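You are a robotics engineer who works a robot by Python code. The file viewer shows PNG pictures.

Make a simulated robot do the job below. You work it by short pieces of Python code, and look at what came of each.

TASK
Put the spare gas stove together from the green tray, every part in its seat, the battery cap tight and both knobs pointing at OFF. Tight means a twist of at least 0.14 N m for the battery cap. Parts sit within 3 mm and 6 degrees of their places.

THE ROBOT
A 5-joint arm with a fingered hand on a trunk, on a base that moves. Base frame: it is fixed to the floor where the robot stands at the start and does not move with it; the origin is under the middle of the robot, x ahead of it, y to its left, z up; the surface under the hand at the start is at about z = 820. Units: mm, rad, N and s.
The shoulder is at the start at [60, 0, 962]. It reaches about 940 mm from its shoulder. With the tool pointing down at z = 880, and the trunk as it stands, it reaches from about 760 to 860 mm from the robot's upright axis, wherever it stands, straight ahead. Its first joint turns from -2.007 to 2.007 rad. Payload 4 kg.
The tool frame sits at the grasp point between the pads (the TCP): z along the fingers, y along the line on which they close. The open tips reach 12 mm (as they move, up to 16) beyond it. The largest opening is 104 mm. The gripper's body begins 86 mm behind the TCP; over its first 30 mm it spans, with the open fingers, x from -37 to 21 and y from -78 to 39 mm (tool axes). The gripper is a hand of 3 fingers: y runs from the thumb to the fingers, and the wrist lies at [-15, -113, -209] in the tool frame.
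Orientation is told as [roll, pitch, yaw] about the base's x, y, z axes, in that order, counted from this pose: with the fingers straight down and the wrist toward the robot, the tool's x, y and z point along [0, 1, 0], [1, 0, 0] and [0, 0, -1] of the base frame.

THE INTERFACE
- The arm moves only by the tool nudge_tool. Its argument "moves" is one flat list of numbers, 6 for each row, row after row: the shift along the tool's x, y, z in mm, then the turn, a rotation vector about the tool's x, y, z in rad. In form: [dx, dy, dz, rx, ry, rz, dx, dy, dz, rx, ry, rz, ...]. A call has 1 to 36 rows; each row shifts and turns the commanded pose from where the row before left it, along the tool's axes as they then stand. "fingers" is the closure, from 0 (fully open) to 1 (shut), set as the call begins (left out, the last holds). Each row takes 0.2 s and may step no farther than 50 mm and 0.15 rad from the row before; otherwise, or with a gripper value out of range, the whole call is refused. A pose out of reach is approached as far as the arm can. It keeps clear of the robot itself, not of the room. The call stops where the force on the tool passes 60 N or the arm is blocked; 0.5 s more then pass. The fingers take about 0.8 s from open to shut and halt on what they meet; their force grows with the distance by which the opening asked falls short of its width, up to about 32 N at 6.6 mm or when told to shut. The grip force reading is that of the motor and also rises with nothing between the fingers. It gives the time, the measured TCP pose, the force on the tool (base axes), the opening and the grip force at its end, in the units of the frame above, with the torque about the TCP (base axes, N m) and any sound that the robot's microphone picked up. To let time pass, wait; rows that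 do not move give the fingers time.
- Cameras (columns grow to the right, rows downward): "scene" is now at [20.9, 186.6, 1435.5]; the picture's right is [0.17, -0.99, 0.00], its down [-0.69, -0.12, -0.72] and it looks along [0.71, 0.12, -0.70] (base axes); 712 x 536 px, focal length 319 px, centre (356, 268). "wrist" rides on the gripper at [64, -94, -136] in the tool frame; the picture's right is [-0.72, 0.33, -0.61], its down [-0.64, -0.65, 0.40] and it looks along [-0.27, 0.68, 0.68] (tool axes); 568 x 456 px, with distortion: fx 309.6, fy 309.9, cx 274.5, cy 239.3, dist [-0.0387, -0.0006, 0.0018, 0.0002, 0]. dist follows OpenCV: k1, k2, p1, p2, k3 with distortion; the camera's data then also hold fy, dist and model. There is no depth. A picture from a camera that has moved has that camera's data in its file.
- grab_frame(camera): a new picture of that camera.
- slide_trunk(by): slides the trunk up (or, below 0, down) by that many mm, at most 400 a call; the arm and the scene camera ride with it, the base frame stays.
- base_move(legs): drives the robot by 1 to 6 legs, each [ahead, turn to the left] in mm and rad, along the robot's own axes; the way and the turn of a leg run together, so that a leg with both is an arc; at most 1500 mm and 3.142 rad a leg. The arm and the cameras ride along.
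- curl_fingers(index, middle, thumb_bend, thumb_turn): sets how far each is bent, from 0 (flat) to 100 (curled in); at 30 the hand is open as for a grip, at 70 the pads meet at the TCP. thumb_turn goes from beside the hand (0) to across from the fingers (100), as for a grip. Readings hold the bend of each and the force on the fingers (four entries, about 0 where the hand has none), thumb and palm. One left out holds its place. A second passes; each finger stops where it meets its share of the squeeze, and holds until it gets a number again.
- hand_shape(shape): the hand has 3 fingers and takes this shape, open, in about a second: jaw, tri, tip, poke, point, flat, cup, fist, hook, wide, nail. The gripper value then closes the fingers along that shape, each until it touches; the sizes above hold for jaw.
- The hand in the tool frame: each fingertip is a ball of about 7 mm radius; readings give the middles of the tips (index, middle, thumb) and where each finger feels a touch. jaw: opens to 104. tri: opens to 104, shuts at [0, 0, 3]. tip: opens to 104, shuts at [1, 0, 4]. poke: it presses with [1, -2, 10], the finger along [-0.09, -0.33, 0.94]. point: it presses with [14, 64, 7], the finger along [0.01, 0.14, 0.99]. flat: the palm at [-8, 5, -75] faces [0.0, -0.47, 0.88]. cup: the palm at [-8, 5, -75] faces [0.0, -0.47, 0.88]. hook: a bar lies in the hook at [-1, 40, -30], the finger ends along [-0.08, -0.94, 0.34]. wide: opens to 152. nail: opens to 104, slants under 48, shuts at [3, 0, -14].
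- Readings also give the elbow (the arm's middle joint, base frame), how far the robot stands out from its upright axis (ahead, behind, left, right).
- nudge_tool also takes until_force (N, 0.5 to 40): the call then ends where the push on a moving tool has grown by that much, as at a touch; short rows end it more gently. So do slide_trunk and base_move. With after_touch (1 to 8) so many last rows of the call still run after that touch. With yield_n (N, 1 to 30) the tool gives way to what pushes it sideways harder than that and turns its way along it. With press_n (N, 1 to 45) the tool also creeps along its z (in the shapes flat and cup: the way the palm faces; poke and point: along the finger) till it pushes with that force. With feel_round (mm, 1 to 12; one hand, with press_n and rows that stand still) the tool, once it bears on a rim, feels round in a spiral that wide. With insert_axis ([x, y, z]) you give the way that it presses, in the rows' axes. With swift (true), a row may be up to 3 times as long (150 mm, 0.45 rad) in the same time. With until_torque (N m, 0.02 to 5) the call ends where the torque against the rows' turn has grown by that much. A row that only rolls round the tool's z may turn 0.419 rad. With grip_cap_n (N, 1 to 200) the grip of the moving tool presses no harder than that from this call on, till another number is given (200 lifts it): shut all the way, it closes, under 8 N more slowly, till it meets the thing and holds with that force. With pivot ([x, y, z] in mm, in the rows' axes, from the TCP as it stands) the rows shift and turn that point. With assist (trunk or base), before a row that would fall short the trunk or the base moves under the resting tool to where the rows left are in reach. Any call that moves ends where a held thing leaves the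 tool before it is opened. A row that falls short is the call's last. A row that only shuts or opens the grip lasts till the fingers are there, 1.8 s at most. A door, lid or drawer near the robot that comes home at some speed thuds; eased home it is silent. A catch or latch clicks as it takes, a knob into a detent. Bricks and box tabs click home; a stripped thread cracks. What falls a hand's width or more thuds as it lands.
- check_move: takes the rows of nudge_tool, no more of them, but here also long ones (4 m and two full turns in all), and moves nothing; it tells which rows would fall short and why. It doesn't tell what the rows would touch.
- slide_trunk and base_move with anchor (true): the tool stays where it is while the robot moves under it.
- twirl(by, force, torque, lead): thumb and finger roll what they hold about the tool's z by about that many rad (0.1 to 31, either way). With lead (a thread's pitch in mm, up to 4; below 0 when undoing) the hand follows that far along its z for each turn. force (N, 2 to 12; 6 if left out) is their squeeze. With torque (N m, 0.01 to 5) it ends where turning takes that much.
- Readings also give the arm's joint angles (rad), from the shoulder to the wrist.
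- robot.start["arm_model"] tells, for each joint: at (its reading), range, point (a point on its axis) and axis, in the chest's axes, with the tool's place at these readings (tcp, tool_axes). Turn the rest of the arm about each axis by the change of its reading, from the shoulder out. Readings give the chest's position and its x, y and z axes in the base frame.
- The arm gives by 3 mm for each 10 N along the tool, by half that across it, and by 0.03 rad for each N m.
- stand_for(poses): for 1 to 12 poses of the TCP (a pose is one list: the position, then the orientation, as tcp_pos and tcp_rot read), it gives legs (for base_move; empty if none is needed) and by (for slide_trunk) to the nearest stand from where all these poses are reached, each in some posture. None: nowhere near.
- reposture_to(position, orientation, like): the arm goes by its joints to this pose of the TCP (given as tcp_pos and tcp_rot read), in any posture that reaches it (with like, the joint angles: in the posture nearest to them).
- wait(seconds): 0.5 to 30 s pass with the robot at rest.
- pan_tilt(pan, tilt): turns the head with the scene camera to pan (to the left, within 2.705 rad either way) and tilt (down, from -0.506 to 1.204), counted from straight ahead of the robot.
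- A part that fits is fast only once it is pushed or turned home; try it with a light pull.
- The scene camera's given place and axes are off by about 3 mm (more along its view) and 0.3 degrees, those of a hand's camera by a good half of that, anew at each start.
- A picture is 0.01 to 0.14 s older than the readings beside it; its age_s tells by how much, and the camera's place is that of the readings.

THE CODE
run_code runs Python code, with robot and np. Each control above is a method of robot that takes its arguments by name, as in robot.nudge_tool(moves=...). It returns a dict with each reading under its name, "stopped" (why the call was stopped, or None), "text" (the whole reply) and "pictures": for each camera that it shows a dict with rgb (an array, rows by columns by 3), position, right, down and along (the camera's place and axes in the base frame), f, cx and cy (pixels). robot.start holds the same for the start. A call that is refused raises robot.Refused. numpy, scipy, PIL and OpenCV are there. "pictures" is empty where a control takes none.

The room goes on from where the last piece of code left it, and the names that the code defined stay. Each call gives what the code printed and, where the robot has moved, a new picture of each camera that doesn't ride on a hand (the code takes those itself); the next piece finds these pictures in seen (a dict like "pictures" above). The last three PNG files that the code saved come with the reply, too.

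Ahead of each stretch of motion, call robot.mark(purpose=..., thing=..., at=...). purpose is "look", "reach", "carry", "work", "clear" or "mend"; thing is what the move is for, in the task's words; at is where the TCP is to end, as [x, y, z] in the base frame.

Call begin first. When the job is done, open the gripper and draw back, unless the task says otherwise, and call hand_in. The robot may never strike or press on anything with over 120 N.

Request:
begin()

```text
The code runs in /workdir/runs/start0.
time: 0.0
tcp_pos: [564.4, 17.0, 1020.4]
tcp_rot: [-0.001, 0.0, 0.002]
contact_force: [-0.1, -0.1, 0.0]
wrist_torque: [-0.02, -0.02, 0.01]
finger_gap: 103.7
grasp_force: 0.0
shape: jaw
bend: [30.0, 30.0, 30.0, 97.0]
finger forces: [0.1, 0.1, 0.0, 0.0, 0.0, 0.0]
fingertips: [[5.9, 58.6, 2.5], [-10.8, 58.3, 4.3], [0.0, -59.5, 2.8]]
joint angles: [-0.005, 0.012, 0.0, 1.868, 0.0, 0.616, 0.003]
elbow: [102.2, 0.5, 1300.0]
trunk travel left (down, up): [-475.0, 515.0]
robot x, y, heading: [3.7, -2.8, -0.003]
stands out: [640.0, 286.0, 326.0, 326.0]
chest position: [-0.1, 0.5, 960.9]
chest axes: [[1.0, 0.0, 0.0], [0.0, 1.0, -0.0001], [0.0, 0.0001, 1.0]]
head pan, tilt: [0.168, 0.771]
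at 0 s; pictures: scene
```

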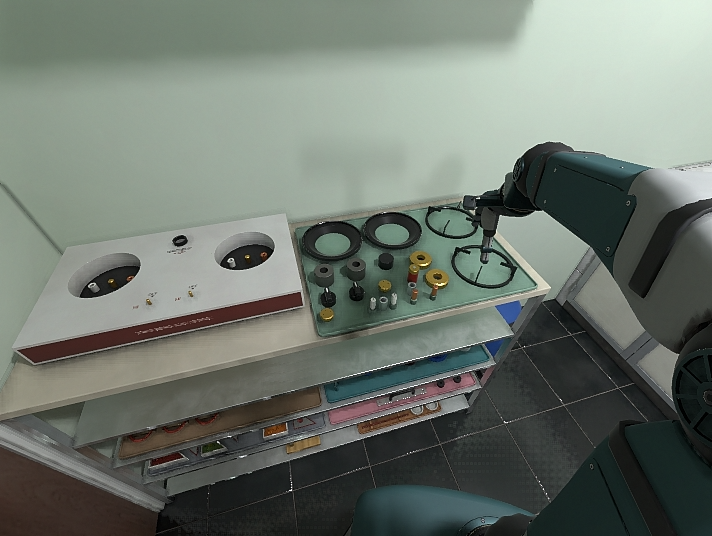

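```python
from PIL import Image
import cv2, json
print(robot.start.keys())
print(robot.start['arm_model'])
print(robot.start['text'])
p=robot.start['pictures']['scene']
print({k:v for k,v in p.items() if k!='rgb'})
r=robot.grab_frame(camera='wrist')
print(r['text'])
w=r['pictures']['wrist']
print({k:v for k,v in w.items() if k!='rgb'})
Image.fromarray(w['rgb']).resize((1136,912),Image.LANCZOS).save('w.png')
im=Image.fromarray(p['rgb'])
im.crop((285,190,555,345)).resize((1620,930),Image.LANCZOS).save('tray.png')
im.crop((0,200,320,380)).resize((1600,900),Image.LANCZOS).save('stove.png')
```

```text
dict_keys(['stopped', 'text', 'time', 'tcp_pos', 'tcp_rot', 'contact_force', 'wrist_torque', 'finger_gap', 'grasp_force', 'shape', 'bend', 'finger forces', 'fingertips', 'joint angles', 'elbow', 'trunk travel left (down, up)', 'robot x, y, heading', 'stands out', 'chest position', 'chest axes', 'head pan, tilt', 'pictures', 'arm_model'])
{'at': [-0.00471, 0.01187, 0.0, 1.86803, 0.0, 0.61593, 0.00384], 'range': [[-1.95477, 1.95477], [-0.31416, 2.70526], [0.0, 0.0], [0.03491, 2.56563], [0.0, 0.0], [-2.00713, 2.00713], [-3.00197, 3.00197]], 'point': [[60.0, -0.1, -99.9], [60.0, -0.1, 0.1], [61.2, -0.1, 101.9], [101.4, 0.1, 339.0], [220.8, 0.7, 340.0], [450.6, 1.7, 266.7], [492.7, 1.9, 210.8]], 'axis': [[0.0, 0.0001, -1.0], [-0.0047, 1.0, 0.0001], [0.0, 0.0, 0.0], [-0.0047, 1.0, 0.0001], [0.0, 0.0, 0.0], [-0.0047, 1.0, 0.0001], [0.6018, 0.0029, -0.7986]], 'slides': [False, False, False, False, False, False, False], 'tcp': [564.0, 17.5, 57.5], 'tool_axes': [[-0.0016, 1.0, 0.0024], [1.0, 0.0016, 0.0], [0.0, 0.0024, -1.0]]}
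time: 0.0
tcp_pos: [564.4, 17.0, 1020.4]
tcp_rot: [-0.001, 0.0, 0.002]
contact_force: [-0.1, -0.1, 0.0]
wrist_torque: [-0.02, -0.02, 0.01]
finger_gap: 103.7
grasp_force: 0.0
shape: jaw
bend: [30.0, 30.0, 30.0, 97.0]
finger forces: [0.1, 0.1, 0.0, 0.0, 0.0, 0.0]
fingertips: [[5.9, 58.6, 2.5], [-10.8, 58.3, 4.3], [0.0, -59.5, 2.8]]
joint angles: [-0.005, 0.012, 0.0, 1.868, 0.0, 0.616, 0.003]
elbow: [102.2, 0.5, 1300.0]
trunk travel left (down, up): [-475.0, 515.0]
robot x, y, heading: [3.7, -2.8, -0.003]
stands out: [640.0, 286.0, 326.0, 326.0]
chest position: [-0.1, 0.5, 960.9]
chest axes: [[1.0, 0.0, 0.0], [0.0, 1.0, -0.0001], [0.0, 0.0001, 1.0]]
head pan, tilt: [0.168, 0.771]
{'position': array([  20.9,  186.6, 1435.5]), 'right': array([ 1.659e-01, -9.861e-01,  1.000e-04]), 'down': array([-0.6872, -0.1157, -0.7172]), 'along': array([ 0.7072,  0.1189, -0.6969]), 'f': 319.2, 'cx': 356.0, 'cy': 268.0, 'age_s': 0.031}
taken
{'position': array([ 468.8,   81.4, 1156.6]), 'right': array([ 0.328 , -0.7203,  0.6112]), 'down': array([-0.6521, -0.6408, -0.4051]), 'along': array([ 0.6834, -0.2656, -0.68  ]), 'f': 309.6, 'cx': 274.5, 'cy': 239.3, 'fy': 309.9, 'dist': array([-0.0387, -0.0006,  0.0018,  0.0002,  0.    ]), 'model': 'radial', 'age_s': 0.029}
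at 0 s; pictures: w.png, tray.png, stove.png
```

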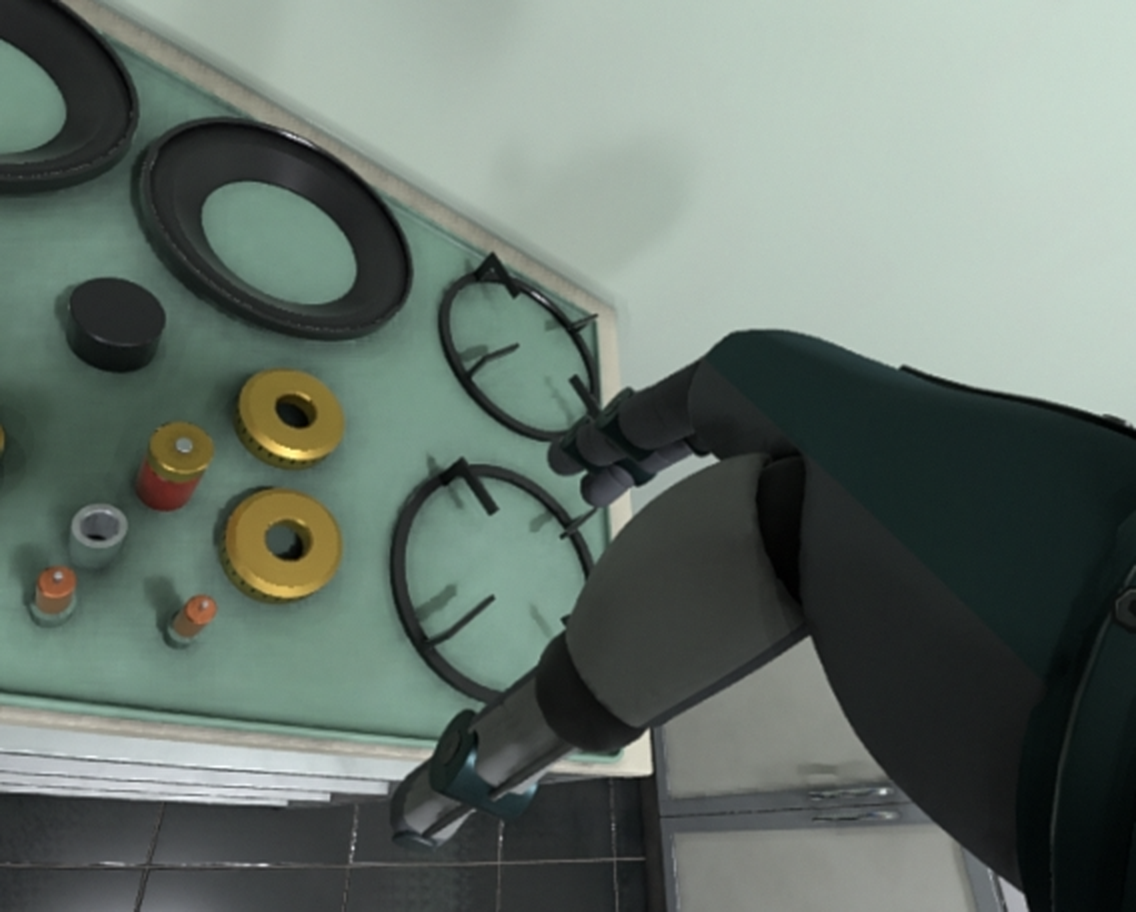

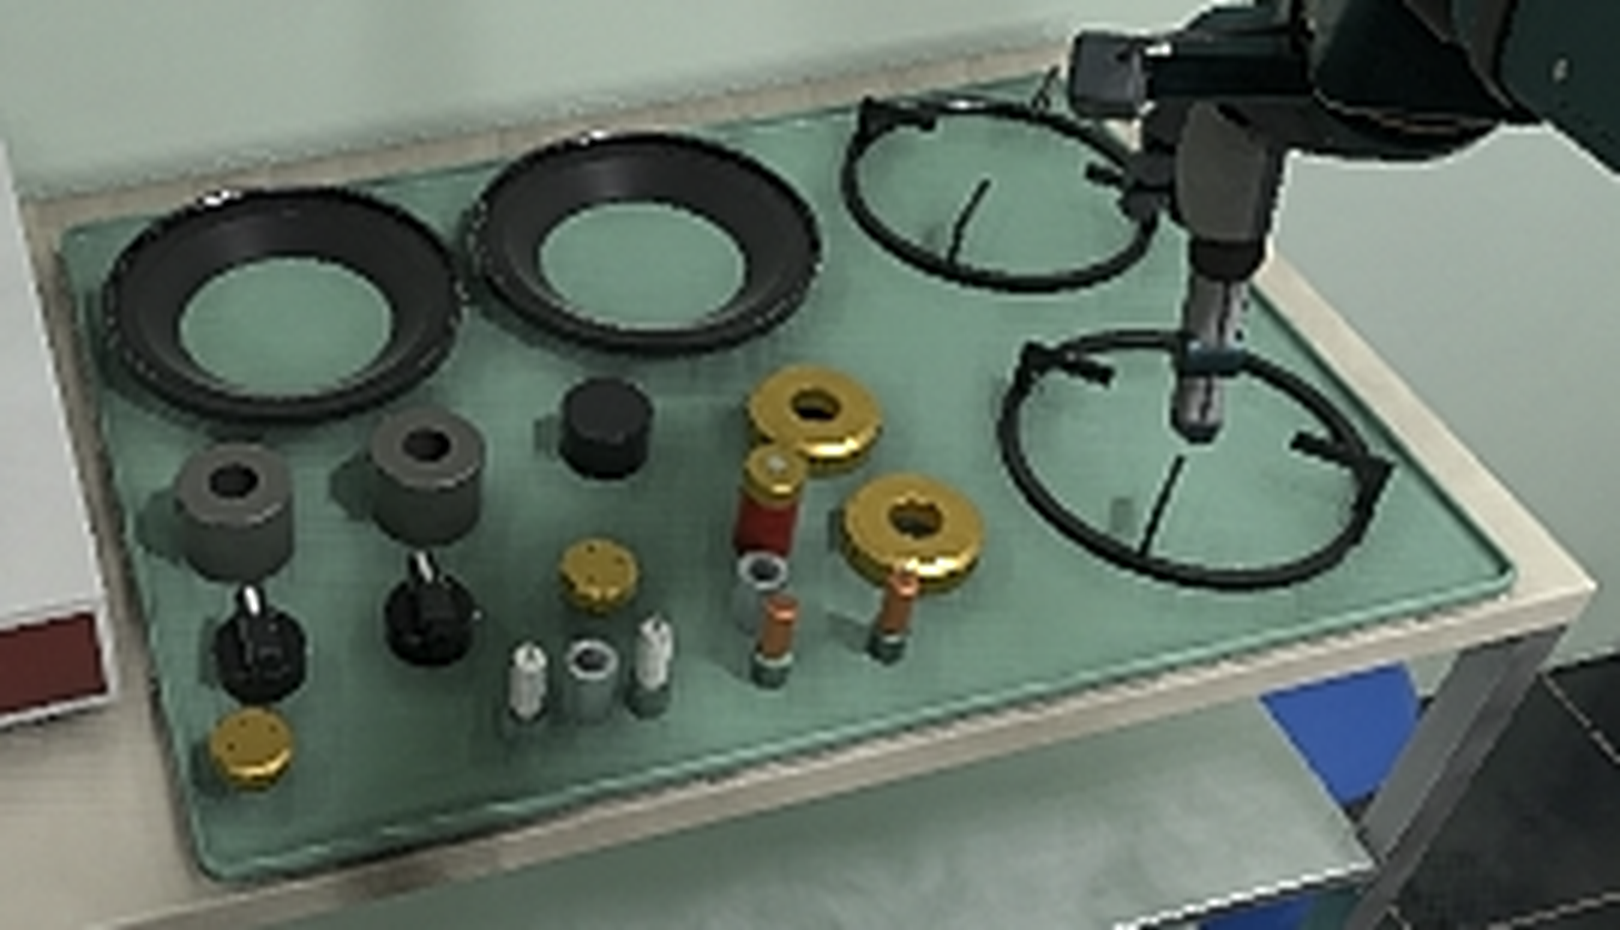

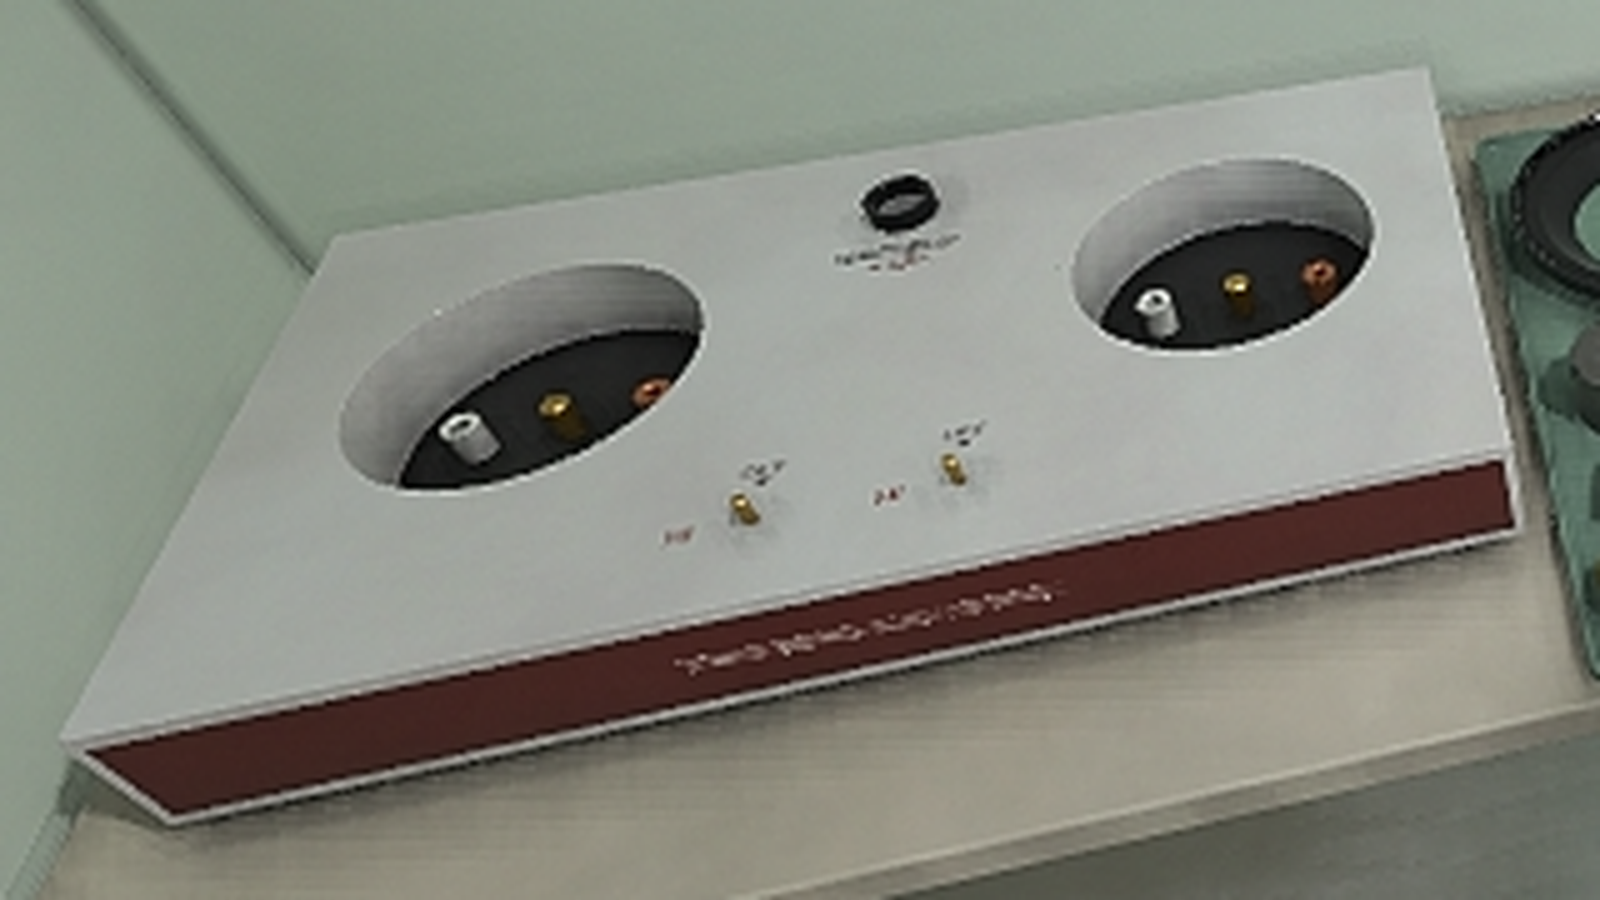

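```python
lib = r'''
import numpy as np, cv2, pickle
from PIL import Image, ImageDraw
from scipy.spatial.transform import Rotation as Rot
from scipy.optimize import least_squares
np.set_printoptions(precision=3,suppress=True,linewidth=160)
A=np.array
R0=A([[0,1,0],[1,0,0],[0,0,-1.]]).T
def rpy2R(r): return Rot.from_euler('xyz',r).as_matrix()@R0
def R2rpy(R): return Rot.from_matrix(R@R0.T).as_euler('xyz')
def camR(c):
    M=np.stack([c['right'],c['down'],c['along']],1); U,_,V=np.linalg.svd(M); return U@V
def camK(c): return A([[c['f'],0,c['cx']],[0,c.get('fy',c['f']),c['cy']],[0,0,1.]])
def camD(c): return A(c.get('dist',np.zeros(5)),float)
def proj(c,P):
    P=np.atleast_2d(A(P,float)); Q=(P-c['position'])@camR(c)
    x=Q[:,0]/Q[:,2]; y=Q[:,1]/Q[:,2]; k1,k2,p1,p2,k3=camD(c); r2=x*x+y*y
    s=1+k1*r2+k2*r2*r2+k3*r2**3
    xd=x*s+2*p1*x*y+p2*(r2+2*x*x); yd=y*s+p1*(r2+2*y*y)+2*p2*x*y
    return np.stack([c['f']*xd+c['cx'],c.get('fy',c['f'])*yd+c['cy']],1)
def ray(c,uv):
    uv=np.atleast_2d(A(uv,float)); n=cv2.undistortPoints(uv.reshape(-1,1,2),camK(c),camD(c)).reshape(-1,2)
    d=np.c_[n,np.ones(len(n))]@camR(c).T
    return d/np.linalg.norm(d,axis=1,keepdims=True)
def onz(c,uv,z):
    d=ray(c,uv); t=(z-c['position'][2])/d[:,2]; return np.squeeze(c['position']+d*t[:,None])
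def tri(obs):
    M=np.zeros((3,3)); b=np.zeros(3)
    for c,uv in obs:
        d=ray(c,uv)[0]; N=np.eye(3)-np.outer(d,d); M+=N; b+=N@c['position']
    P=np.linalg.solve(M,b)
    return P,[np.round(proj(c,P)[0]-A(uv),2) for c,uv in obs]
def circ(C,r,n=72):
    t=np.linspace(0,2*np.pi,n,endpoint=False); return A(C,float)+r*np.c_[np.cos(t),np.sin(t),0*t]
def zoom(c,box,s,name,curves=(),pts=(),grid=0,gamma=1.0):
    x0,y0,x1,y1=[int(v) for v in box]
    rgb=c['rgb']
    if gamma!=1.0: rgb=(255*(rgb/255.)**gamma).astype(np.uint8)
    im=Image.fromarray(rgb).crop((x0,y0,x1,y1)).resize((int((x1-x0)*s),int((y1-y0)*s)),Image.BICUBIC)
    d=ImageDraw.Draw(im); T=lambda u:((u[0]-x0+.5)*s,(u[1]-y0+.5)*s)
    if grid:
        for x in range((x0//grid+1)*grid,x1,grid): d.line([T((x,y0-1)),T((x,y0+1.5))],fill=(255,255,0)); d.text((T((x,y0))[0]+2,2),str(x),fill=(255,255,0))
        for y in range((y0//grid+1)*grid,y1,grid): d.line([T((x0-1,y)),T((x0+1.5,y))],fill=(255,255,0)); d.text((2,T((x0,y))[1]+2),str(y),fill=(255,255,0))
    for cu in curves:
        for u in proj(c,cu): a,b=T(u); d.ellipse([a-1,b-1,a+1,b+1],fill=(255,0,255))
    for P in pts:
        a,b=T(proj(c,P)[0]); d.line([a-6,b,a+6,b],fill=(0,255,255)); d.line([a,b-6,a,b+6],fill=(0,255,255))
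    if name: im.save(name)
    return im
def ortho(c,xr,yr,z,s,name=None,grid=50,gamma=1.0):
    # top view: up = +x, left = +y
    xs=np.arange(xr[1],xr[0],-1/s); ys=np.arange(yr[1],yr[0],-1/s)
    Y,X=np.meshgrid(ys,xs); uv=proj(c,np.c_[X.ravel(),Y.ravel(),np.full(X.size,z)]).astype(np.float32)
    rgb=c['rgb']
    if gamma!=1.0: rgb=(255*(rgb/255.)**gamma).astype(np.uint8)
    im=Image.fromarray(cv2.remap(rgb,uv[:,0].reshape(X.shape),uv[:,1].reshape(X.shape),cv2.INTER_CUBIC))
    d=ImageDraw.Draw(im)
    if grid:
        for x in range(int(np.ceil(xr[0]/grid))*grid,int(xr[1]),grid):
            v=(xr[1]-x)*s; d.text((2,v),str(x),fill=(255,255,0))
            for y in range(int(np.ceil(yr[0]/grid))*grid,int(yr[1]),grid):
                u=(yr[1]-y)*s; d.line([u-3,v,u+3,v],fill=(255,0,255)); d.line([u,v-3,u,v+3],fill=(255,0,255))
        for y in range(int(np.ceil(yr[0]/grid))*grid,int(yr[1]),grid): d.text(((yr[1]-y)*s,2),str(y),fill=(255,255,0))
    if name: im.save(name)
    return im
'''
open('lib.py','w').write(lib); exec(lib)
S0=robot.start['pictures']['scene']; W0=w
ortho(S0,(400,1000),(-300,1300),820,1.1,'o1.png',grid=100)
# stereo on parts seen in both
def ts(u,v): return (285+u/6-.5,190+v/6-.5)
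def tw(u,v): return (u/2-.5,v/2-.5)
for n,a,b in [('battery',ts(775,463),tw(184,445)),('ringA',ts(817,404),tw(295,410)),('ringB',ts(916,518),tw(287,540)),('tube',ts(763,570),tw(99,525)),('tc1',ts(781,603),tw(58,577)),('tc2',ts(904,577),tw(203,605)),('cap',ts(608,404),tw(117,312)),('tablecorner',ts(1595,583),tw(650,775))]:
    print(n,tri([(S0,a),(W0,b)]))
def tv(u,v): return (u/5-.5,200+v/5-.5)
for z in (880,890,900,910):
    print(z,[onz(S0,tv(*q),z)[:2].round() for q in [(62,740),(1508,445),(1427,66),(335,238)]])
print([onz(S0,tv(*q),820)[:2].round() for q in [(168,826),(1520,535)]])
print(robot.check_move(moves=[0,50,0,0,0,0]))
print(robot.check_move(moves=[200,0,0,0,0,0]))
```

```text
battery (array([611.497, 138.028, 880.262]), [array([0.6 , 0.51]), array([-0.71, -2.13])])
ringA (array([681.795, 118.902, 853.854]), [array([0.43, 0.38]), array([-0.37, -1.37])])
ringB (array([617.133,  76.059, 853.617]), [array([0.34, 0.15]), array([-0.51, -0.77])])
tube (array([568.643, 139.301, 860.852]), [array([0.42, 0.3 ]), array([-0.65, -1.38])])
tc1 (array([540.11 , 132.594, 873.455]), [array([0.44, 0.28]), array([-0.78, -1.42])])
tc2 (array([561.368,  85.343, 874.788]), [array([0.31, 0.13]), array([-0.55, -0.75])])
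cap (array([657.556, 210.927, 859.552]), [array([0.64, 0.97]), array([-0.24, -3.25])])
tablecorner (array([ 648.43 , -211.555,  830.219]), [array([-0.59,  0.41]), array([ 1.23, -0.03])])
880 [array([248., 918.]), array([495., 397.]), array([787., 534.]), array([ 535., 1059.])]
890 [array([243., 905.]), array([487., 393.]), array([773., 528.]), array([ 526., 1043.])]
900 [array([239., 892.]), array([478., 389.]), array([759., 522.]), array([ 517., 1028.])]
910 [array([235., 879.]), array([470., 385.]), array([745., 516.]), array([ 507., 1012.])]
[array([244., 915.]), array([490., 396.])]
{'stopped': None, 'text': 'every row is in reach\nfingertips at the last pose, as now bent (base frame): [[672.0, 24.0, 1016.0], [673.0, 7.0, 1015.0], [555.0, 18.0, 1017.0]]', 'every row is in reach': '', 'fingertips at the last pose, as now bent (base frame)': [[672.0, 24.0, 1016.0], [673.0, 7.0, 1015.0], [555.0, 18.0, 1017.0]], 'pictures': {}}
{'stopped': None, 'text': "would fall short: row 1 (row 1: the arm can't take that pose from this posture; short by 182.0 mm and 0.017 rad; no clear posture reaches the last pose from here; it does with the tool turned by [0.192, 0.192, 0.0] rad about the base axes; with assist the robot looks for a place from which the rows are in reach)\nfingertips at the last pose, as now bent (base frame): [[622.0, 224.0, 1017.0], [623.0, 207.0, 1016.0], [505.0, 218.0, 1018.0]]", 'would fall short': "row 1 (row 1: the arm can't take that pose from this posture; short by 182.0 mm and 0.017 rad; no clear posture reaches the last pose from here; it does with the tool turned by [0.192, 0.192, 0.0] rad about the base axes; with assist the robot looks for a place from which the rows are in reach)", 'fingertips at the last pose, as now bent (base frame)': [[622.0, 224.0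, 1017.0], [623.0, 207.0, 1016.0], [505.0, 218.0, 1018.0]], 'pictures': {}}
at 0 s; pictures: scene, o1.png
```

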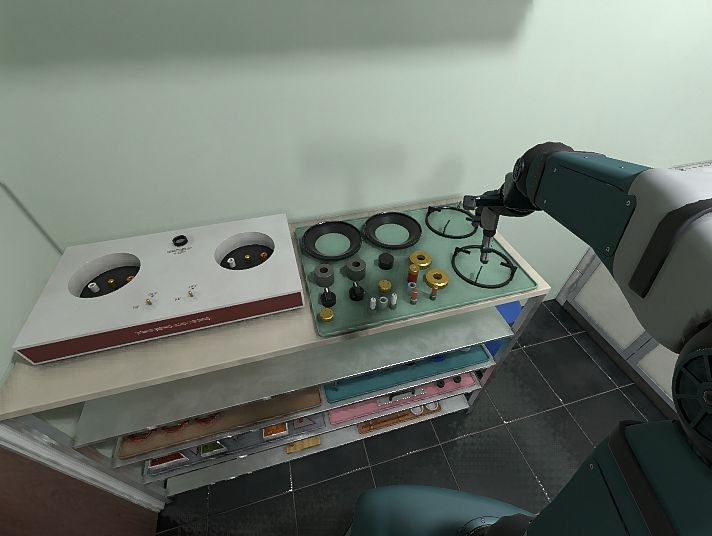

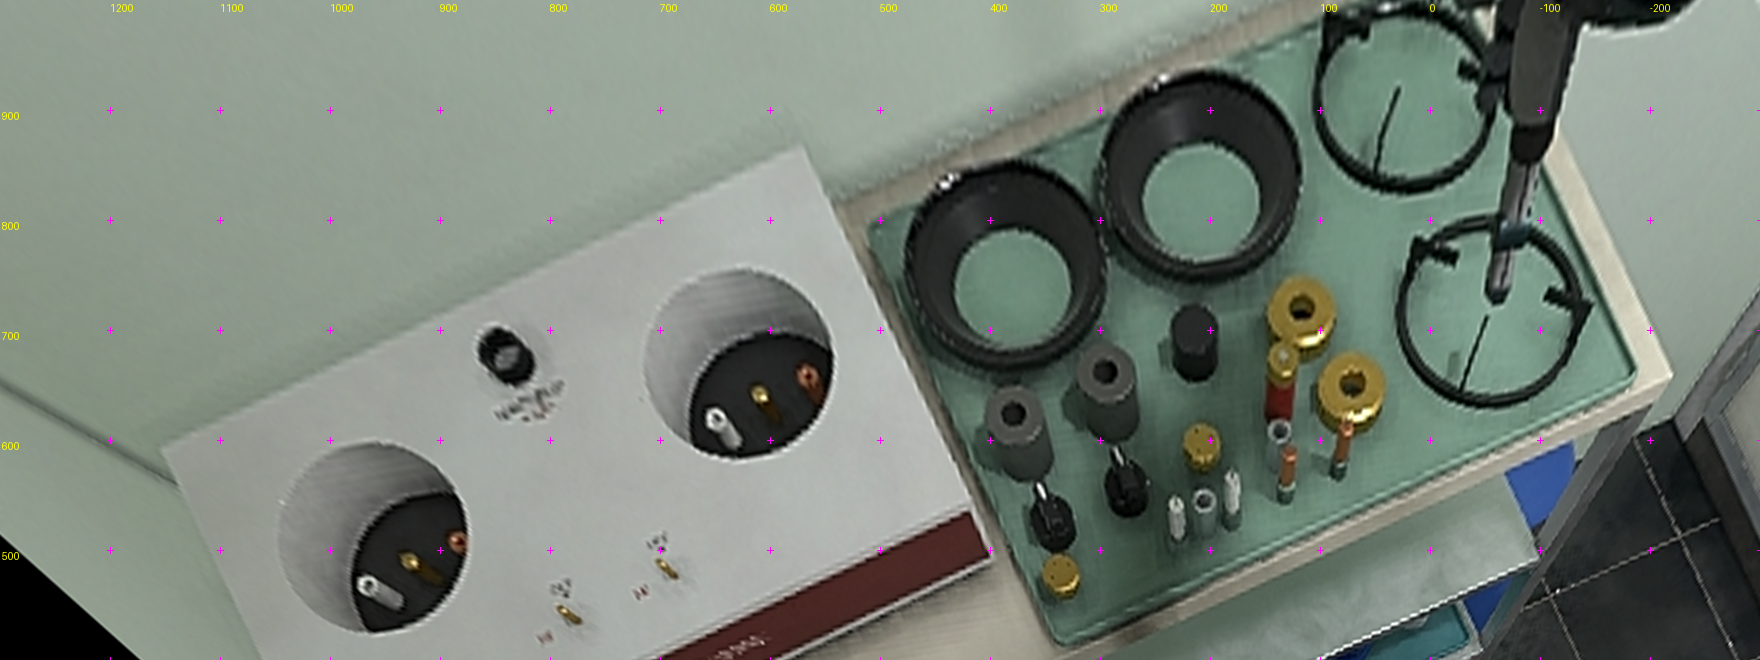

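```python
zoom(S0,(300,380,712,536),4,'a.png',grid=20,gamma=0.6)
zoom(S0,(0,150,260,536),3,'b.png',grid=20,gamma=0.8)
th=np.arctan2(490-244,915-396); print(np.degrees(th))
def T2(P): P=A(P); return np.round([P[0]*np.cos(th)+P[1]*np.sin(th),-P[0]*np.sin(th)+P[1]*np.cos(th)])
for z in (150,250,350,450): print(z,[onz(S0,q,z)[:2].round() for q in [(352,520),(362,492),(400,486),(460,494),(525,512)]])
for q in [(550,287),(300,346),(0,413),(14,362),(2,385),(300,221)]: print(q,T2(onz(S0,q,820)))
for q in [(469,408),(168,499),(160,512)]: print('floor',q,T2(onz(S0,q,0)),T2(onz(S0,q,100)))
```

```text
25.360410917930345
150 [array([186., 227.]), array([265., 207.]), array([303.,  83.]), array([ 314., -117.]), array([ 299., -321.])]
250 [array([174., 224.]), array([246., 206.]), array([281.,  91.]), array([291., -93.]), array([ 278., -282.])]
350 [array([161., 221.]), array([227., 204.]), array([259.,  99.]), array([268., -70.]), array([ 256., -242.])]
450 [array([148., 218.]), array([208., 202.]), array([237., 107.]), array([246., -46.]), array([ 234., -203.])]
(550, 287) [ 502. -480.]
(300, 346) [504. 174.]
(0, 413) [514. 740.]
(14, 362) [630. 764.]
(2, 385) [577. 763.]
(300, 221) [970. 103.]
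floor (469, 408) [ 524. -483.] [ 494. -438.]
floor (168, 499) [530. 760.] [500. 718.]
floor (160, 512) [496. 783.] [469. 739.]
at 0 s; pictures: a.png, b.png
```

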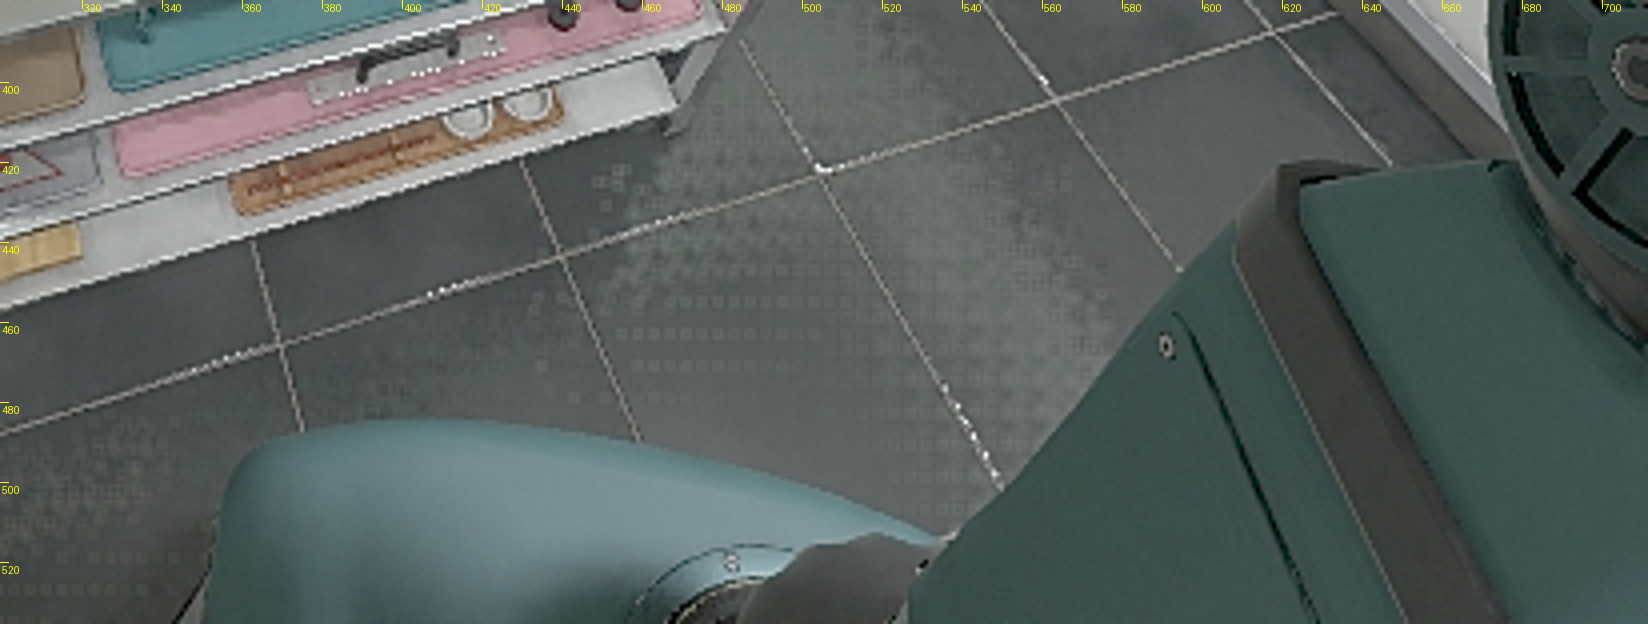

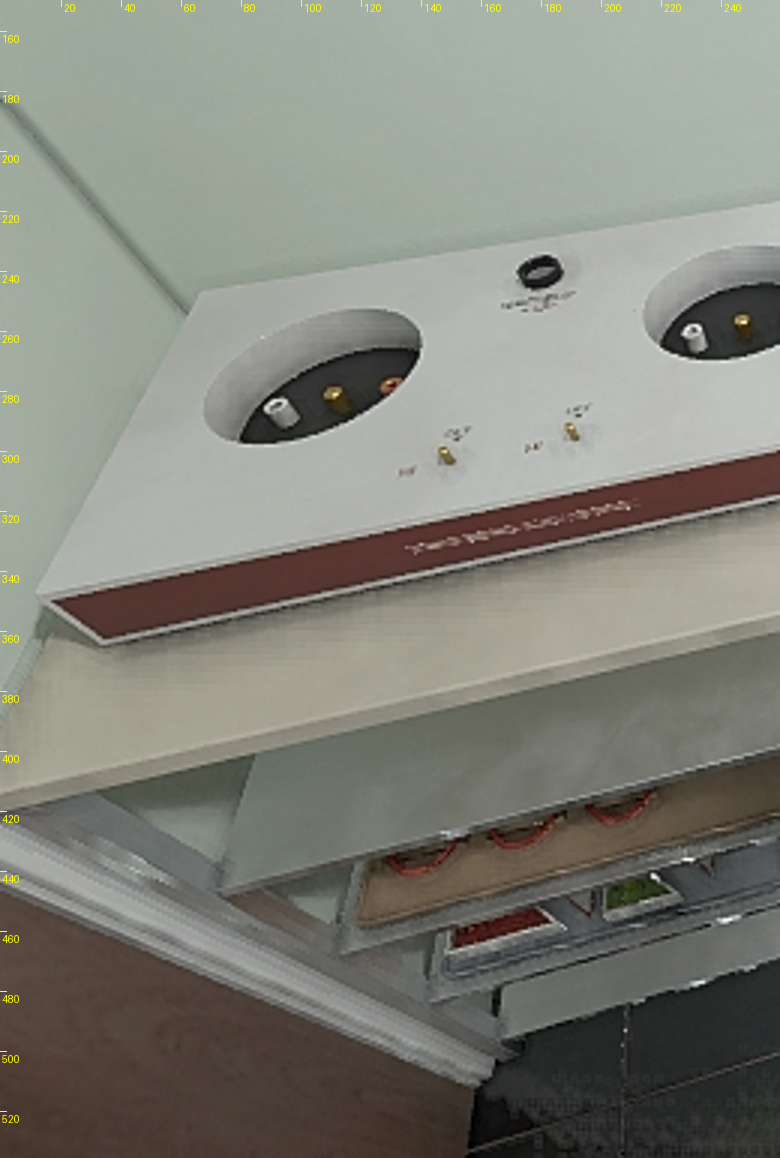

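```python
lib2 = r'''
AM=robot.start['arm_model']; JI=[0,1,3,5,6]
Q0=A(AM['at'])[JI]; JP=A(AM['point'])[JI]; JA=A(AM['axis'])[JI]; JA=JA/np.linalg.norm(JA,axis=1,keepdims=True); JR=A(AM['range'])[JI]
_U,_,_V=np.linalg.svd(A(AM['tool_axes']).T); TR0=_U@_V; TP0=A(AM['tcp'])
def fk(q,chest):
    R=np.eye(3); t=np.zeros(3); pts=[]
    for i in range(5):
        pts.append(R@JP[i]+t)
        Ri=Rot.from_rotvec(JA[i]*(q[i]-Q0[i])).as_matrix()
        t=R@(JP[i]-Ri@JP[i])+t; R=R@Ri
    cp,cR=chest
    return cp+cR@(R@TP0+t),cR@R@TR0,[cp+cR@p for p in pts]
def chest_of(r):
    M=A(r['chest axes']).T; U,_,V=np.linalg.svd(M); return A(r['chest position']),U@V
def ik(P,chest,zdir=(0,0,-1),q0=None,ax=(0,0,1),off=(0,0,0)):
    zdir=A(zdir,float); zdir=zdir/np.linalg.norm(zdir)
    if q0 is None:
        d=chest[1].T@(A(P)-chest[0])-JP[0]; q0=Q0.copy(); q0[0]=-np.arctan2(d[1],d[0]); q0[1]=0.4; q0[2]=1.4
    def f(q):
        p,R,_=fk(q,chest); return np.r_[p+R@A(off)-P,300*(R@A(ax)-zdir)]
    s=least_squares(f,np.clip(q0,JR[:,0]+1e-4,JR[:,1]-1e-4),bounds=(JR[:,0],JR[:,1]))
    p,R,_=fk(s.x,chest); return s.x,R,np.linalg.norm(s.fun)
'''
open('lib2.py','w').write(lib2); exec(lib2)
C0=chest_of(robot.start); print(fk(Q0,C0)[:2])
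P0={}
for n,q,z in [('ig1',ts(528,655),870),('ig2',ts(655,627),870),('tc1',ts(781,603),870),('tc2',ts(904,577),870),('tube1',ts(592,660),857),('tube2',ts(763,570),857),('head1',ts(234,483),868),('head2',ts(427,445),868),
  ('ring1',ts(817,408),845),('ring2',ts(916,520),845),('cap1',ts(252,738),842),('cap2',ts(598,565),842),('knob1',ts(260,650),835),('knob2',ts(428,615),835),('bat',ts(775,463),880),('bcap',ts(608,404),852),
  ('drip1',ts(285,298),848),('drip2',ts(645,238),848),('grate1',ts(1000,190),826),('grate2',ts(1192,455),826),
  ('jetL',tv(555,405),855),('igL',tv(462,427),855),('tcL',tv(652,390),855),('jetR',tv(1237,284),855),('igR',tv(1155,300),855),('tcR',tv(1319,271),855),('stemL',tv(740,502),903),('stemR',tv(950,461),903),('btube',tv(901,196),898)]:
    P0[n]=onz(S0,q,z); print(n,P0[n].round(),T2(P0[n]))
def stand(u,v,h,z=960.9):
    c,s=np.cos(th),np.sin(th); return A([u*c-v*s,u*s+v*c,z]),Rot.from_euler('z',th+np.radians(h)).as_matrix()
for st in [(130,150,10),(140,130,0)]:
    ch=stand(*st); print(st)
    for n in ['ig1','tc2','cap1','grate1','grate2','drip1','igL','tcR','btube','knob1','knob2','stemL','stemR']:
        q,R,e=ik(P0[n],ch); q2,_,e2=ik(P0[n]+[0,0,120],ch); print('  ',n,q.round(2),round(e,1),round(e2,1),round(np.degrees(R2rpy(R)[2]-th),1))
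```

```text
(array([ 563.9  ,   18.006, 1018.398]), array([[-0.002,  1.   , -0.   ],
       [ 1.   ,  0.002,  0.002],
       [ 0.002,  0.   , -1.   ]]))
ig1 [501. 229. 870.] [550.  -8.]
ig2 [523. 181. 870.] [550. -60.]
tc1 [544. 133. 870.] [ 549. -113.]
tc2 [566.  85. 870.] [ 548. -166.]
tube1 [513. 204. 857.] [551. -35.]
tube2 [573. 140. 857.] [ 578. -119.]
head1 [576. 363. 868.] [676.  82.]
head2 [613. 287. 868.] [676.  -3.]
ring1 [690. 119. 845.] [ 675. -188.]
ring2 [625.  75. 845.] [ 597. -200.]
cap1 [465. 331. 842.] [562. 100.]
cap2 [579. 208. 842.] [612. -60.]
knob1 [515. 340. 835.] [611.  87.]
knob2 [545. 275. 835.] [610.  15.]
bat [613. 140. 880.] [ 614. -137.]
bcap [670. 213. 852.] [696. -94.]
drip1 [724. 376. 848.] [815.  29.]
drip2 [801. 208. 848.] [ 813. -156.]
grate1 [904.  24. 826.] [ 827. -366.]
grate2 [708. -54. 826.] [ 617. -352.]
jetL [463. 885. 855.] [798. 602.]
igL [442. 920. 855.] [794. 642.]
tcL [481. 844. 855.] [796. 557.]
jetR [606. 585. 855.] [798. 269.]
igR [586. 623. 855.] [797. 312.]
tcR [623. 545. 855.] [797. 226.]
stemL [388. 707. 903.] [654. 473.]
stemR [425. 630. 903.] [654. 387.]
btube [599. 761. 898.] [867. 431.]
(130, 150, 10)
   ig1 [ 0.65 -0.09  2.44  0.14 -0.  ] 0.0 0.0 -27.1
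   tc2 [ 0.94  0.14  2.17  0.18 -0.  ] 0.0 0.0 -44.0
   cap1 [ 0.37 -0.08  2.54  0.04 -0.  ] 0.0 1.0 -11.5
   grate1 [0.88 1.36 0.21 0.89 0.  ] 15.7 32.9 -40.8
   grate2 [ 1.07  0.67  1.5   0.33 -0.  ] 0.0 0.0 -51.5
   drip1 [ 0.4   0.56  1.61  0.32 -0.  ] 0.0 0.0 -13.2
   igL [-0.48  1.    0.81  0.69 -0.  ] 0.0 0.0 37.4
   tcR [ 0.09  0.48  1.73  0.29 -0.  ] 0.0 0.0 4.7
   btube [-0.18  0.78  1.08  0.63 -0.  ] 0.0 0.0 20.6
   knob1 [ 0.38  0.07  2.39  0.03 -0.  ] 0.0 0.0 -11.9
   knob2 [ 0.54  0.12  2.33  0.05 -0.  ] 0.0 0.0 -20.9
   stemL [-0.39  0.28  1.87  0.34 -0.  ] 0.0 0.0 32.4
   stemR [-0.25  0.17  2.03  0.3  -0.  ] 0.0 0.0 24.3
(140, 130, 0)
   ig1 [ 0.41 -0.16  2.51  0.15 -0.  ] 0.0 9.4 -23.8
   tc2 [ 0.74  0.07  2.26  0.16 -0.  ] 0.0 0.0 -42.2
   cap1 [ 0.12 -0.11  2.57  0.05 -0.  ] 3.1 13.0 -7.0
   grate1 [ 0.69  1.2   0.52  0.78 -0.  ] 0.0 11.8 -39.4
   grate2 [ 0.88  0.59  1.64  0.27 -0.  ] 0.0 0.0 -50.5
   drip1 [ 0.19  0.52  1.68  0.29 -0.  ] 0.0 0.0 -10.7
   igL [-0.69  1.07  0.69  0.74 -0.  ] 0.0 6.9 39.7
   tcR [-0.13  0.46  1.75  0.28 -0.  ] 0.0 0.0 7.7
   btube [-0.4   0.79  1.07  0.64 -0.  ] 0.0 0.0 23.1
   knob1 [ 0.14  0.04  2.43  0.03 -0.  ] 0.0 0.0 -8.1
   knob2 [ 0.31  0.07  2.39  0.03 -0.  ] 0.0 0.0 -17.6
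   stemL [-0.62  0.3   1.84  0.35 -0.  ] 0.0 0.0 35.6
   stemR [-0.49  0.18  2.01  0.3  -0.  ] 0.0 0.0 27.9
at 0 s; pictures: none, as the robot has not moved
```

```python
lib3 = r'''
import time
ST={'r':robot.start}; LOG=[]; PICS=[]
KEY='fingertips at the last pose, as now bent (base frame)'
def meas(r=None):
    r=r or ST['r']; return A(r['tcp_pos'],float),rpy2R(r['tcp_rot'])
def show(r,keys=('time','tcp_pos','tcp_rot','contact_force','wrist_torque','finger_gap','grasp_force','finger forces')):
    print(' | '.join(f"{k}={r.get(k)}" for k in keys),'| stopped:',r['stopped'])
    known=set(robot.start.keys())
    ex={k:v for k,v in r.items() if k not in known}
    if ex: print('   extra:',ex)
def upd(r,quiet=False):
    if 'tcp_pos' in r: ST['r']=r; LOG.append({k:v for k,v in r.items() if k!='pictures'})
    if not quiet: show(r)
    return r
def rows_of(poses,start):
    p,R=start; out=[]
    for p2,R2 in poses:
        out+=list(R.T@(p2-p))+list(Rot.from_matrix(R.T@R2).as_rotvec()); p,R=p2,R2
    return [float(round(v,5)) for v in out]
def snap(cam='wrist',tag=''):
    c=dict(robot.grab_frame(camera=cam)['pictures'][cam]); c['tag']=tag; c['cam']=cam
    c['tcp']=meas(); c['read']={k:v for k,v in ST['r'].items() if k!='pictures'}; c['id']=len(PICS); PICS.append(c); return c
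def smooth_path(wps,blend=30,ds=1.0):
    wps=[A(w,float) for w in wps]; pts=[wps[0]]
    for i in range(1,len(wps)-1):
        a,b,c=wps[i-1],wps[i],wps[i+1]; la=np.linalg.norm(b-a); lc=np.linalg.norm(c-b)
        if la<1e-6 or lc<1e-6: continue
        ba=min(blend,la*(0.5 if i>1 else 0.6)); bc=min(blend,lc*(0.5 if i<len(wps)-2 else 0.6))
        s=b+(a-b)/la*ba; e=b+(c-b)/lc*bc
        for t in np.linspace(0,1,15): pts.append((1-t)**2*s+2*t*(1-t)*b+t*t*e)
    pts.append(wps[-1]); pts=A(pts); L=np.r_[0,np.cumsum(np.linalg.norm(np.diff(pts,axis=0),axis=1))]
    return pts,L
def timed(L,v,acc,v0=None,v1=None):
    # distances reached after each row: trapezoid profile, v and acc in mm per row
    v0=acc*0.5 if v0 is None else v0; v1=acc*0.5 if v1 is None else v1
    s=np.linspace(0,L,400); vv=np.minimum(v,np.minimum(np.sqrt(v0**2+2*acc*s),np.sqrt(v1**2+2*acc*(L-s))))
    t=np.r_[0,np.cumsum(np.diff(s)/(0.5*(vv[1:]+vv[:-1])))]; n=max(1,int(np.ceil(t[-1]-1e-6)))
    return np.interp(np.arange(1,n+1)*t[-1]/n,t,s)
'''
open('lib3.py','w').write(lib3); exec(lib3)
def probe_cmd(n=10):
    tips=A(ST['r']['fingertips']); R=meas()[1]; acc=[]
    for k in range(n):
        d=np.ones(3)*(k+.5)/n
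        r=robot.check_move(moves=[float(v) for v in R.T@d]+[0,0,0]); acc.append(A(r[KEY])-d)
    m=np.mean(acc,0); return m,(m-tips@R.T)
print(probe_cmd())
p,R=meas()
q,R1,e=ik([440,-200,1000],C0); print(q,e,R2rpy(R1))
print(robot.check_move(moves=rows_of([(A([440,-200,1000.]),R1)],(p,R)))['text'])
print(A([440,-200,1000.])+A(robot.start['fingertips'])@R1.T)
```

```text
(array([[ 622.1,   23.7, 1016.5],
       [ 623.1,    6.7, 1015.5],
       [ 505.1,   17.5, 1017.5]]), array([[ 563.512,   17.685, 1019.006],
       [ 564.779,   17.388, 1019.789],
       [ 564.6  ,   17.622, 1020.3  ]]))
[ 0.52  -0.193  2.13   0.559  0.   ] 1.9538139923231598e-13 [ 0.    0.   -0.52]
every row is in reach
fingertips at the last pose, as now bent (base frame): [[493.0, -223.0, 995.0], [485.0, -238.0, 994.0], [388.0, -170.0, 996.0]]
[[ 493.776 -224.018  997.5  ]
 [ 485.212 -238.359  995.7  ]
 [ 388.377 -170.415  997.2  ]]
at 0 s; pictures: scene
```

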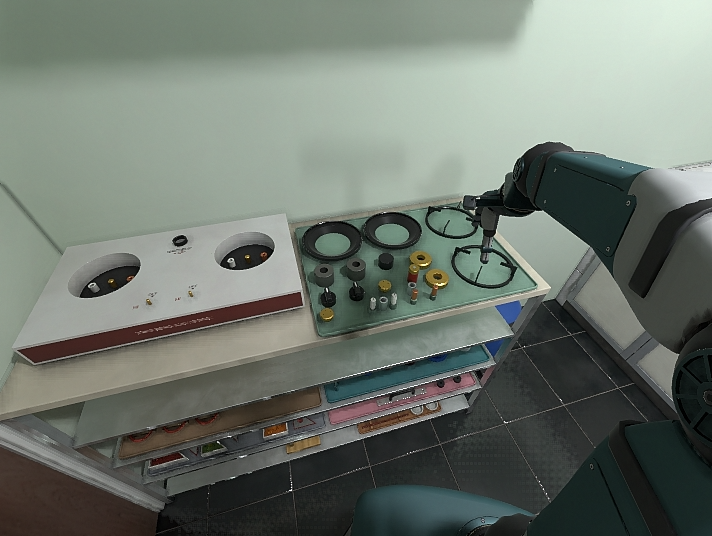

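```python
import datetime; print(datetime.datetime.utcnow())
def tipsat(mv): return A(robot.check_move(moves=[float(v) for v in mv])[KEY])
t=time.time(); print(tipsat([0,0,0,0,0,0]),time.time()-t)
t=time.time(); print(tipsat([1000,0,0,0,0,0]),time.time()-t)
t=time.time(); print(tipsat([0,0,0,0,0,np.pi-1e-6]),time.time()-t)
t=time.time(); print(tipsat([0,0,0,np.pi-1e-6,0,0]),time.time()-t)
t=time.time(); print(tipsat([0,0,3000,0,0,0]),time.time()-t)
```

```text
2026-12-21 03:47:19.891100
[[ 622.   24. 1016.]
 [ 623.    7. 1015.]
 [ 505.   18. 1017.]] 0.11094474792480469
[[ 620. 1024. 1019.]
 [ 621. 1007. 1018.]
 [ 503. 1018. 1020.]] 0.6067261695861816
[[ 506.   12. 1016.]
 [ 505.   29. 1015.]
 [ 623.   18. 1017.]] 0.4998660087585449
[[ 506.   24. 1022.]
 [ 505.    7. 1023.]
 [ 623.   18. 1021.]] 0.5501477718353271
Traceback (most recent call last):
  File "code6", line 8, in <module>
    t=time.time(); print(tipsat([0,0,3000,0,0,0]),time.time()-t)
                         ~~~~~~^^^^^^^^^^^^^^^^^^
  File "code6", line 3, in tipsat
    def tipsat(mv): return A(robot.check_move(moves=[float(v) for v in mv])[KEY])
                             ~~~~~~~~~~~~~~~~^^^^^^^^^^^^^^^^^^^^^^^^^^^^^^
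Refused: 3000.0 is not a number from -1500 to 1500
at 0 s; pictures: scene
```

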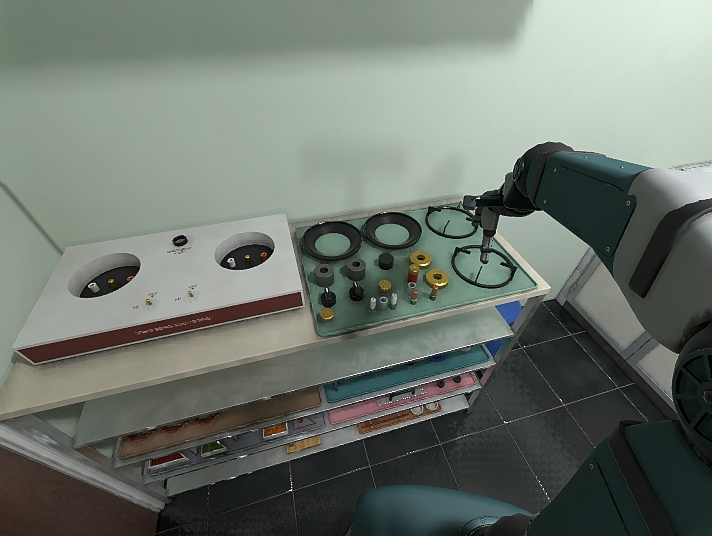

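```python
lib4 = r'''
def get_cmd(n=8):
    rng=np.random.default_rng(len(LOG)); mvs=[]
    flips=[(0,0,0),(3.1,0,0),(0,3.1,0),(0,0,3.1)]
    for k in range(n):
        d=np.zeros(3); d[(k//2)%3]=(1200 if k%2 else -1200); mvs.append(np.r_[d+rng.uniform(-1,1,3),flips[k%4]])
    obs=[tipsat(m) for m in mvs]; p0,Rm=meas(); t0=A(ST['r']['fingertips'])
    def f(x):
        R=Rm@Rot.from_rotvec(x[3:6]).as_matrix(); T=t0+x[6:].reshape(3,3)
        return np.concatenate([(p0+x[:3]+R@m[:3]+T@(R@Rot.from_rotvec(m[3:]).as_matrix()).T-o).ravel() for m,o in zip(mvs,obs)])
    s=least_squares(f,np.zeros(15)); ST['tips']=t0+s.x[6:].reshape(3,3)
    return p0+s.x[:3],Rm@Rot.from_rotvec(s.x[3:6]).as_matrix()
def sync(v=True):
    c=get_cmd(); old=ST.get('cmd'); ST['cmd']=c; m=meas()
    if v: print('   aim',c[0].round(2),R2rpy(c[1]).round(4),' meas-aim',(m[0]-c[0]).round(2),'' if old is None else f' aim-tracked {(c[0]-old[0]).round(2)}')
    return c
def plan(wps,v=45,acc=14,blend=30,zdir=(0,0,-1),v1=None,v0=None,start=None):
    p,R=start or ST['cmd']; ch=chest_of(ST['r'])
    pts,L=smooth_path([p]+list(wps),blend); ss=timed(L[-1],v,acc,v0,v1); poses=[]; q=None
    z0=R[:,2]; z1=A(zdir,float)
    for s in ss:
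        P=A([np.interp(s,L,pts[:,k]) for k in range(3)]); f=s/L[-1]
        q,R2,e=ik(P,ch,z0*(1-f)+z1*f,q)
        if e>0.5: raise Exception(f'out of reach {P} {e} {q}')
        poses.append((P,R2))
    return poses
def run(poses,check=True,quiet=False,**kw):
    mv=rows_of(poses,ST['cmd'])
    if check:
        t=robot.check_move(moves=mv)['text']
        if not t.startswith('every row'): raise Exception(t)
    r=upd(robot.nudge_tool(moves=mv,**kw),quiet)
    ST['cmd']=poses[-1]
    if r['stopped'] or any(k in kw for k in('until_force','press_n','yield_n','until_torque','feel_round')): sync(not quiet)
    return r
def go(*wps,v=45,acc=14,blend=30,zdir=(0,0,-1),v1=None,hold=0,**kw):
    ps=plan(wps,v,acc,blend,zdir,v1); return run(ps+[ps[-1]]*hold,**kw)
def still(n=4,**kw): return run([ST['cmd']]*n,check=False,**kw)
def mark(purpose,thing,at): robot.mark(purpose=purpose,thing=thing,at=[float(round(v,1)) for v in at])
'''
open('lib4.py','w').write(lib4); exec(lib4)
sync(); print(ST['tips'])
# final stand and the hand's pose on the chest
chF=stand(108,180,10)
hover=A([P0['ig1'][0],P0['ig1'][1],1000.])+[-5,-15,0]
rel=chF[1].T@(hover-chF[0]); tgt=C0[0]+C0[1]@rel; print(rel,tgt,ik(tgt,C0))
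H=108; turn1=np.radians(H)+th; arc=np.radians(H-10); Rr=210/(2*np.sin(arc/2))
legs=[[0,float(turn1)],[float(Rr*arc),float(-arc)]]; print(legs)
# sweep of the hand in table coordinates
for f in np.linspace(0,1,6):
    h=np.radians(H)-arc*f; c=A([Rr*np.sin(np.radians(H)),-Rr*np.cos(np.radians(H))]); b=c+Rr*A([-np.sin(h),np.cos(h)])
    print(b.round(),(b+A([[np.cos(h),-np.sin(h)],[np.sin(h),np.cos(h)]])@rel[:2]*1.15).round())
```

```text
aim [ 564.13   17.63 1019.45] [ 0.002 -0.     0.002]  meas-aim [ 0.27 -0.63  0.95] 
[[  6.252  57.922   3.063]
 [-10.761  58.984   4.125]
 [  0.079 -59.058   2.038]]
[ 390.268 -271.244   39.1  ] [ 390.168 -270.74  1000.027] (array([ 0.723, -0.201,  2.137,  0.56 ,  0.   ]), array([[ 0.661,  0.75 ,  0.   ],
       [ 0.75 , -0.661, -0.   ],
       [ 0.   ,  0.   , -1.   ]]), np.float64(1.5371196473118539e-13))
[[0, 2.3275782623304777], [237.96488707246115, -1.710422666954443]]
[0. 0.] [158. 523.]
[-7. 47.] [318. 487.]
[ 3. 93.] [456. 399.]
[ 27. 134.] [556. 270.]
[ 64. 164.] [608. 114.]
[108. 180.] [604. -49.]
at 0 s; pictures: scene
```

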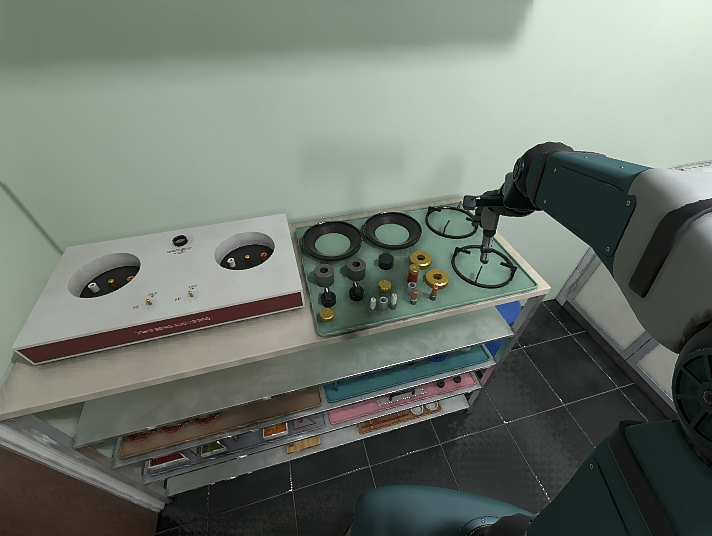

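```python
hover=A([P0['bat'][0],P0['bat'][1],1000.])
rel=chF[1].T@(hover-chF[0]); tgt=C0[0]+C0[1]@rel; print(rel,tgt,T2(tgt))
mark('reach','battery',hover)
r=go(tgt,fingers=0.45)
sync()
W1=snap('wrist','pre'); S1=snap('scene','pre')
zoom(S1,(0,150,712,536),2.2,'a.png')
zoom(W1,(0,0,568,456),2,'b.png')
```

```text
[ 443.388 -399.68    39.1  ] [ 443.288 -399.176 1000.04 ] [ 230. -551.]
time=2.9 | tcp_pos=[443.6, -399.7, 998.6] | tcp_rot=[0.003, -0.004, -0.834] | contact_force=[-0.3, -0.4, 0.6] | wrist_torque=[-0.02, 0.01, -0.01] | finger_gap=57.0 | grasp_force=0.0 | finger forces=[0.0, 0.1, 0.1, 0.0, 0.1, 0.0] | stopped: None
   extra: {"joints allow a turn about the tool's z of": [0.0, 0.0]}
   aim [ 443.07 -399.19  999.87] [ 0.    -0.    -0.833]  meas-aim [ 0.53 -0.51 -1.27]  aim-tracked [-0.22 -0.01 -0.17]
at 3 s; pictures: scene, a.png, b.png
```

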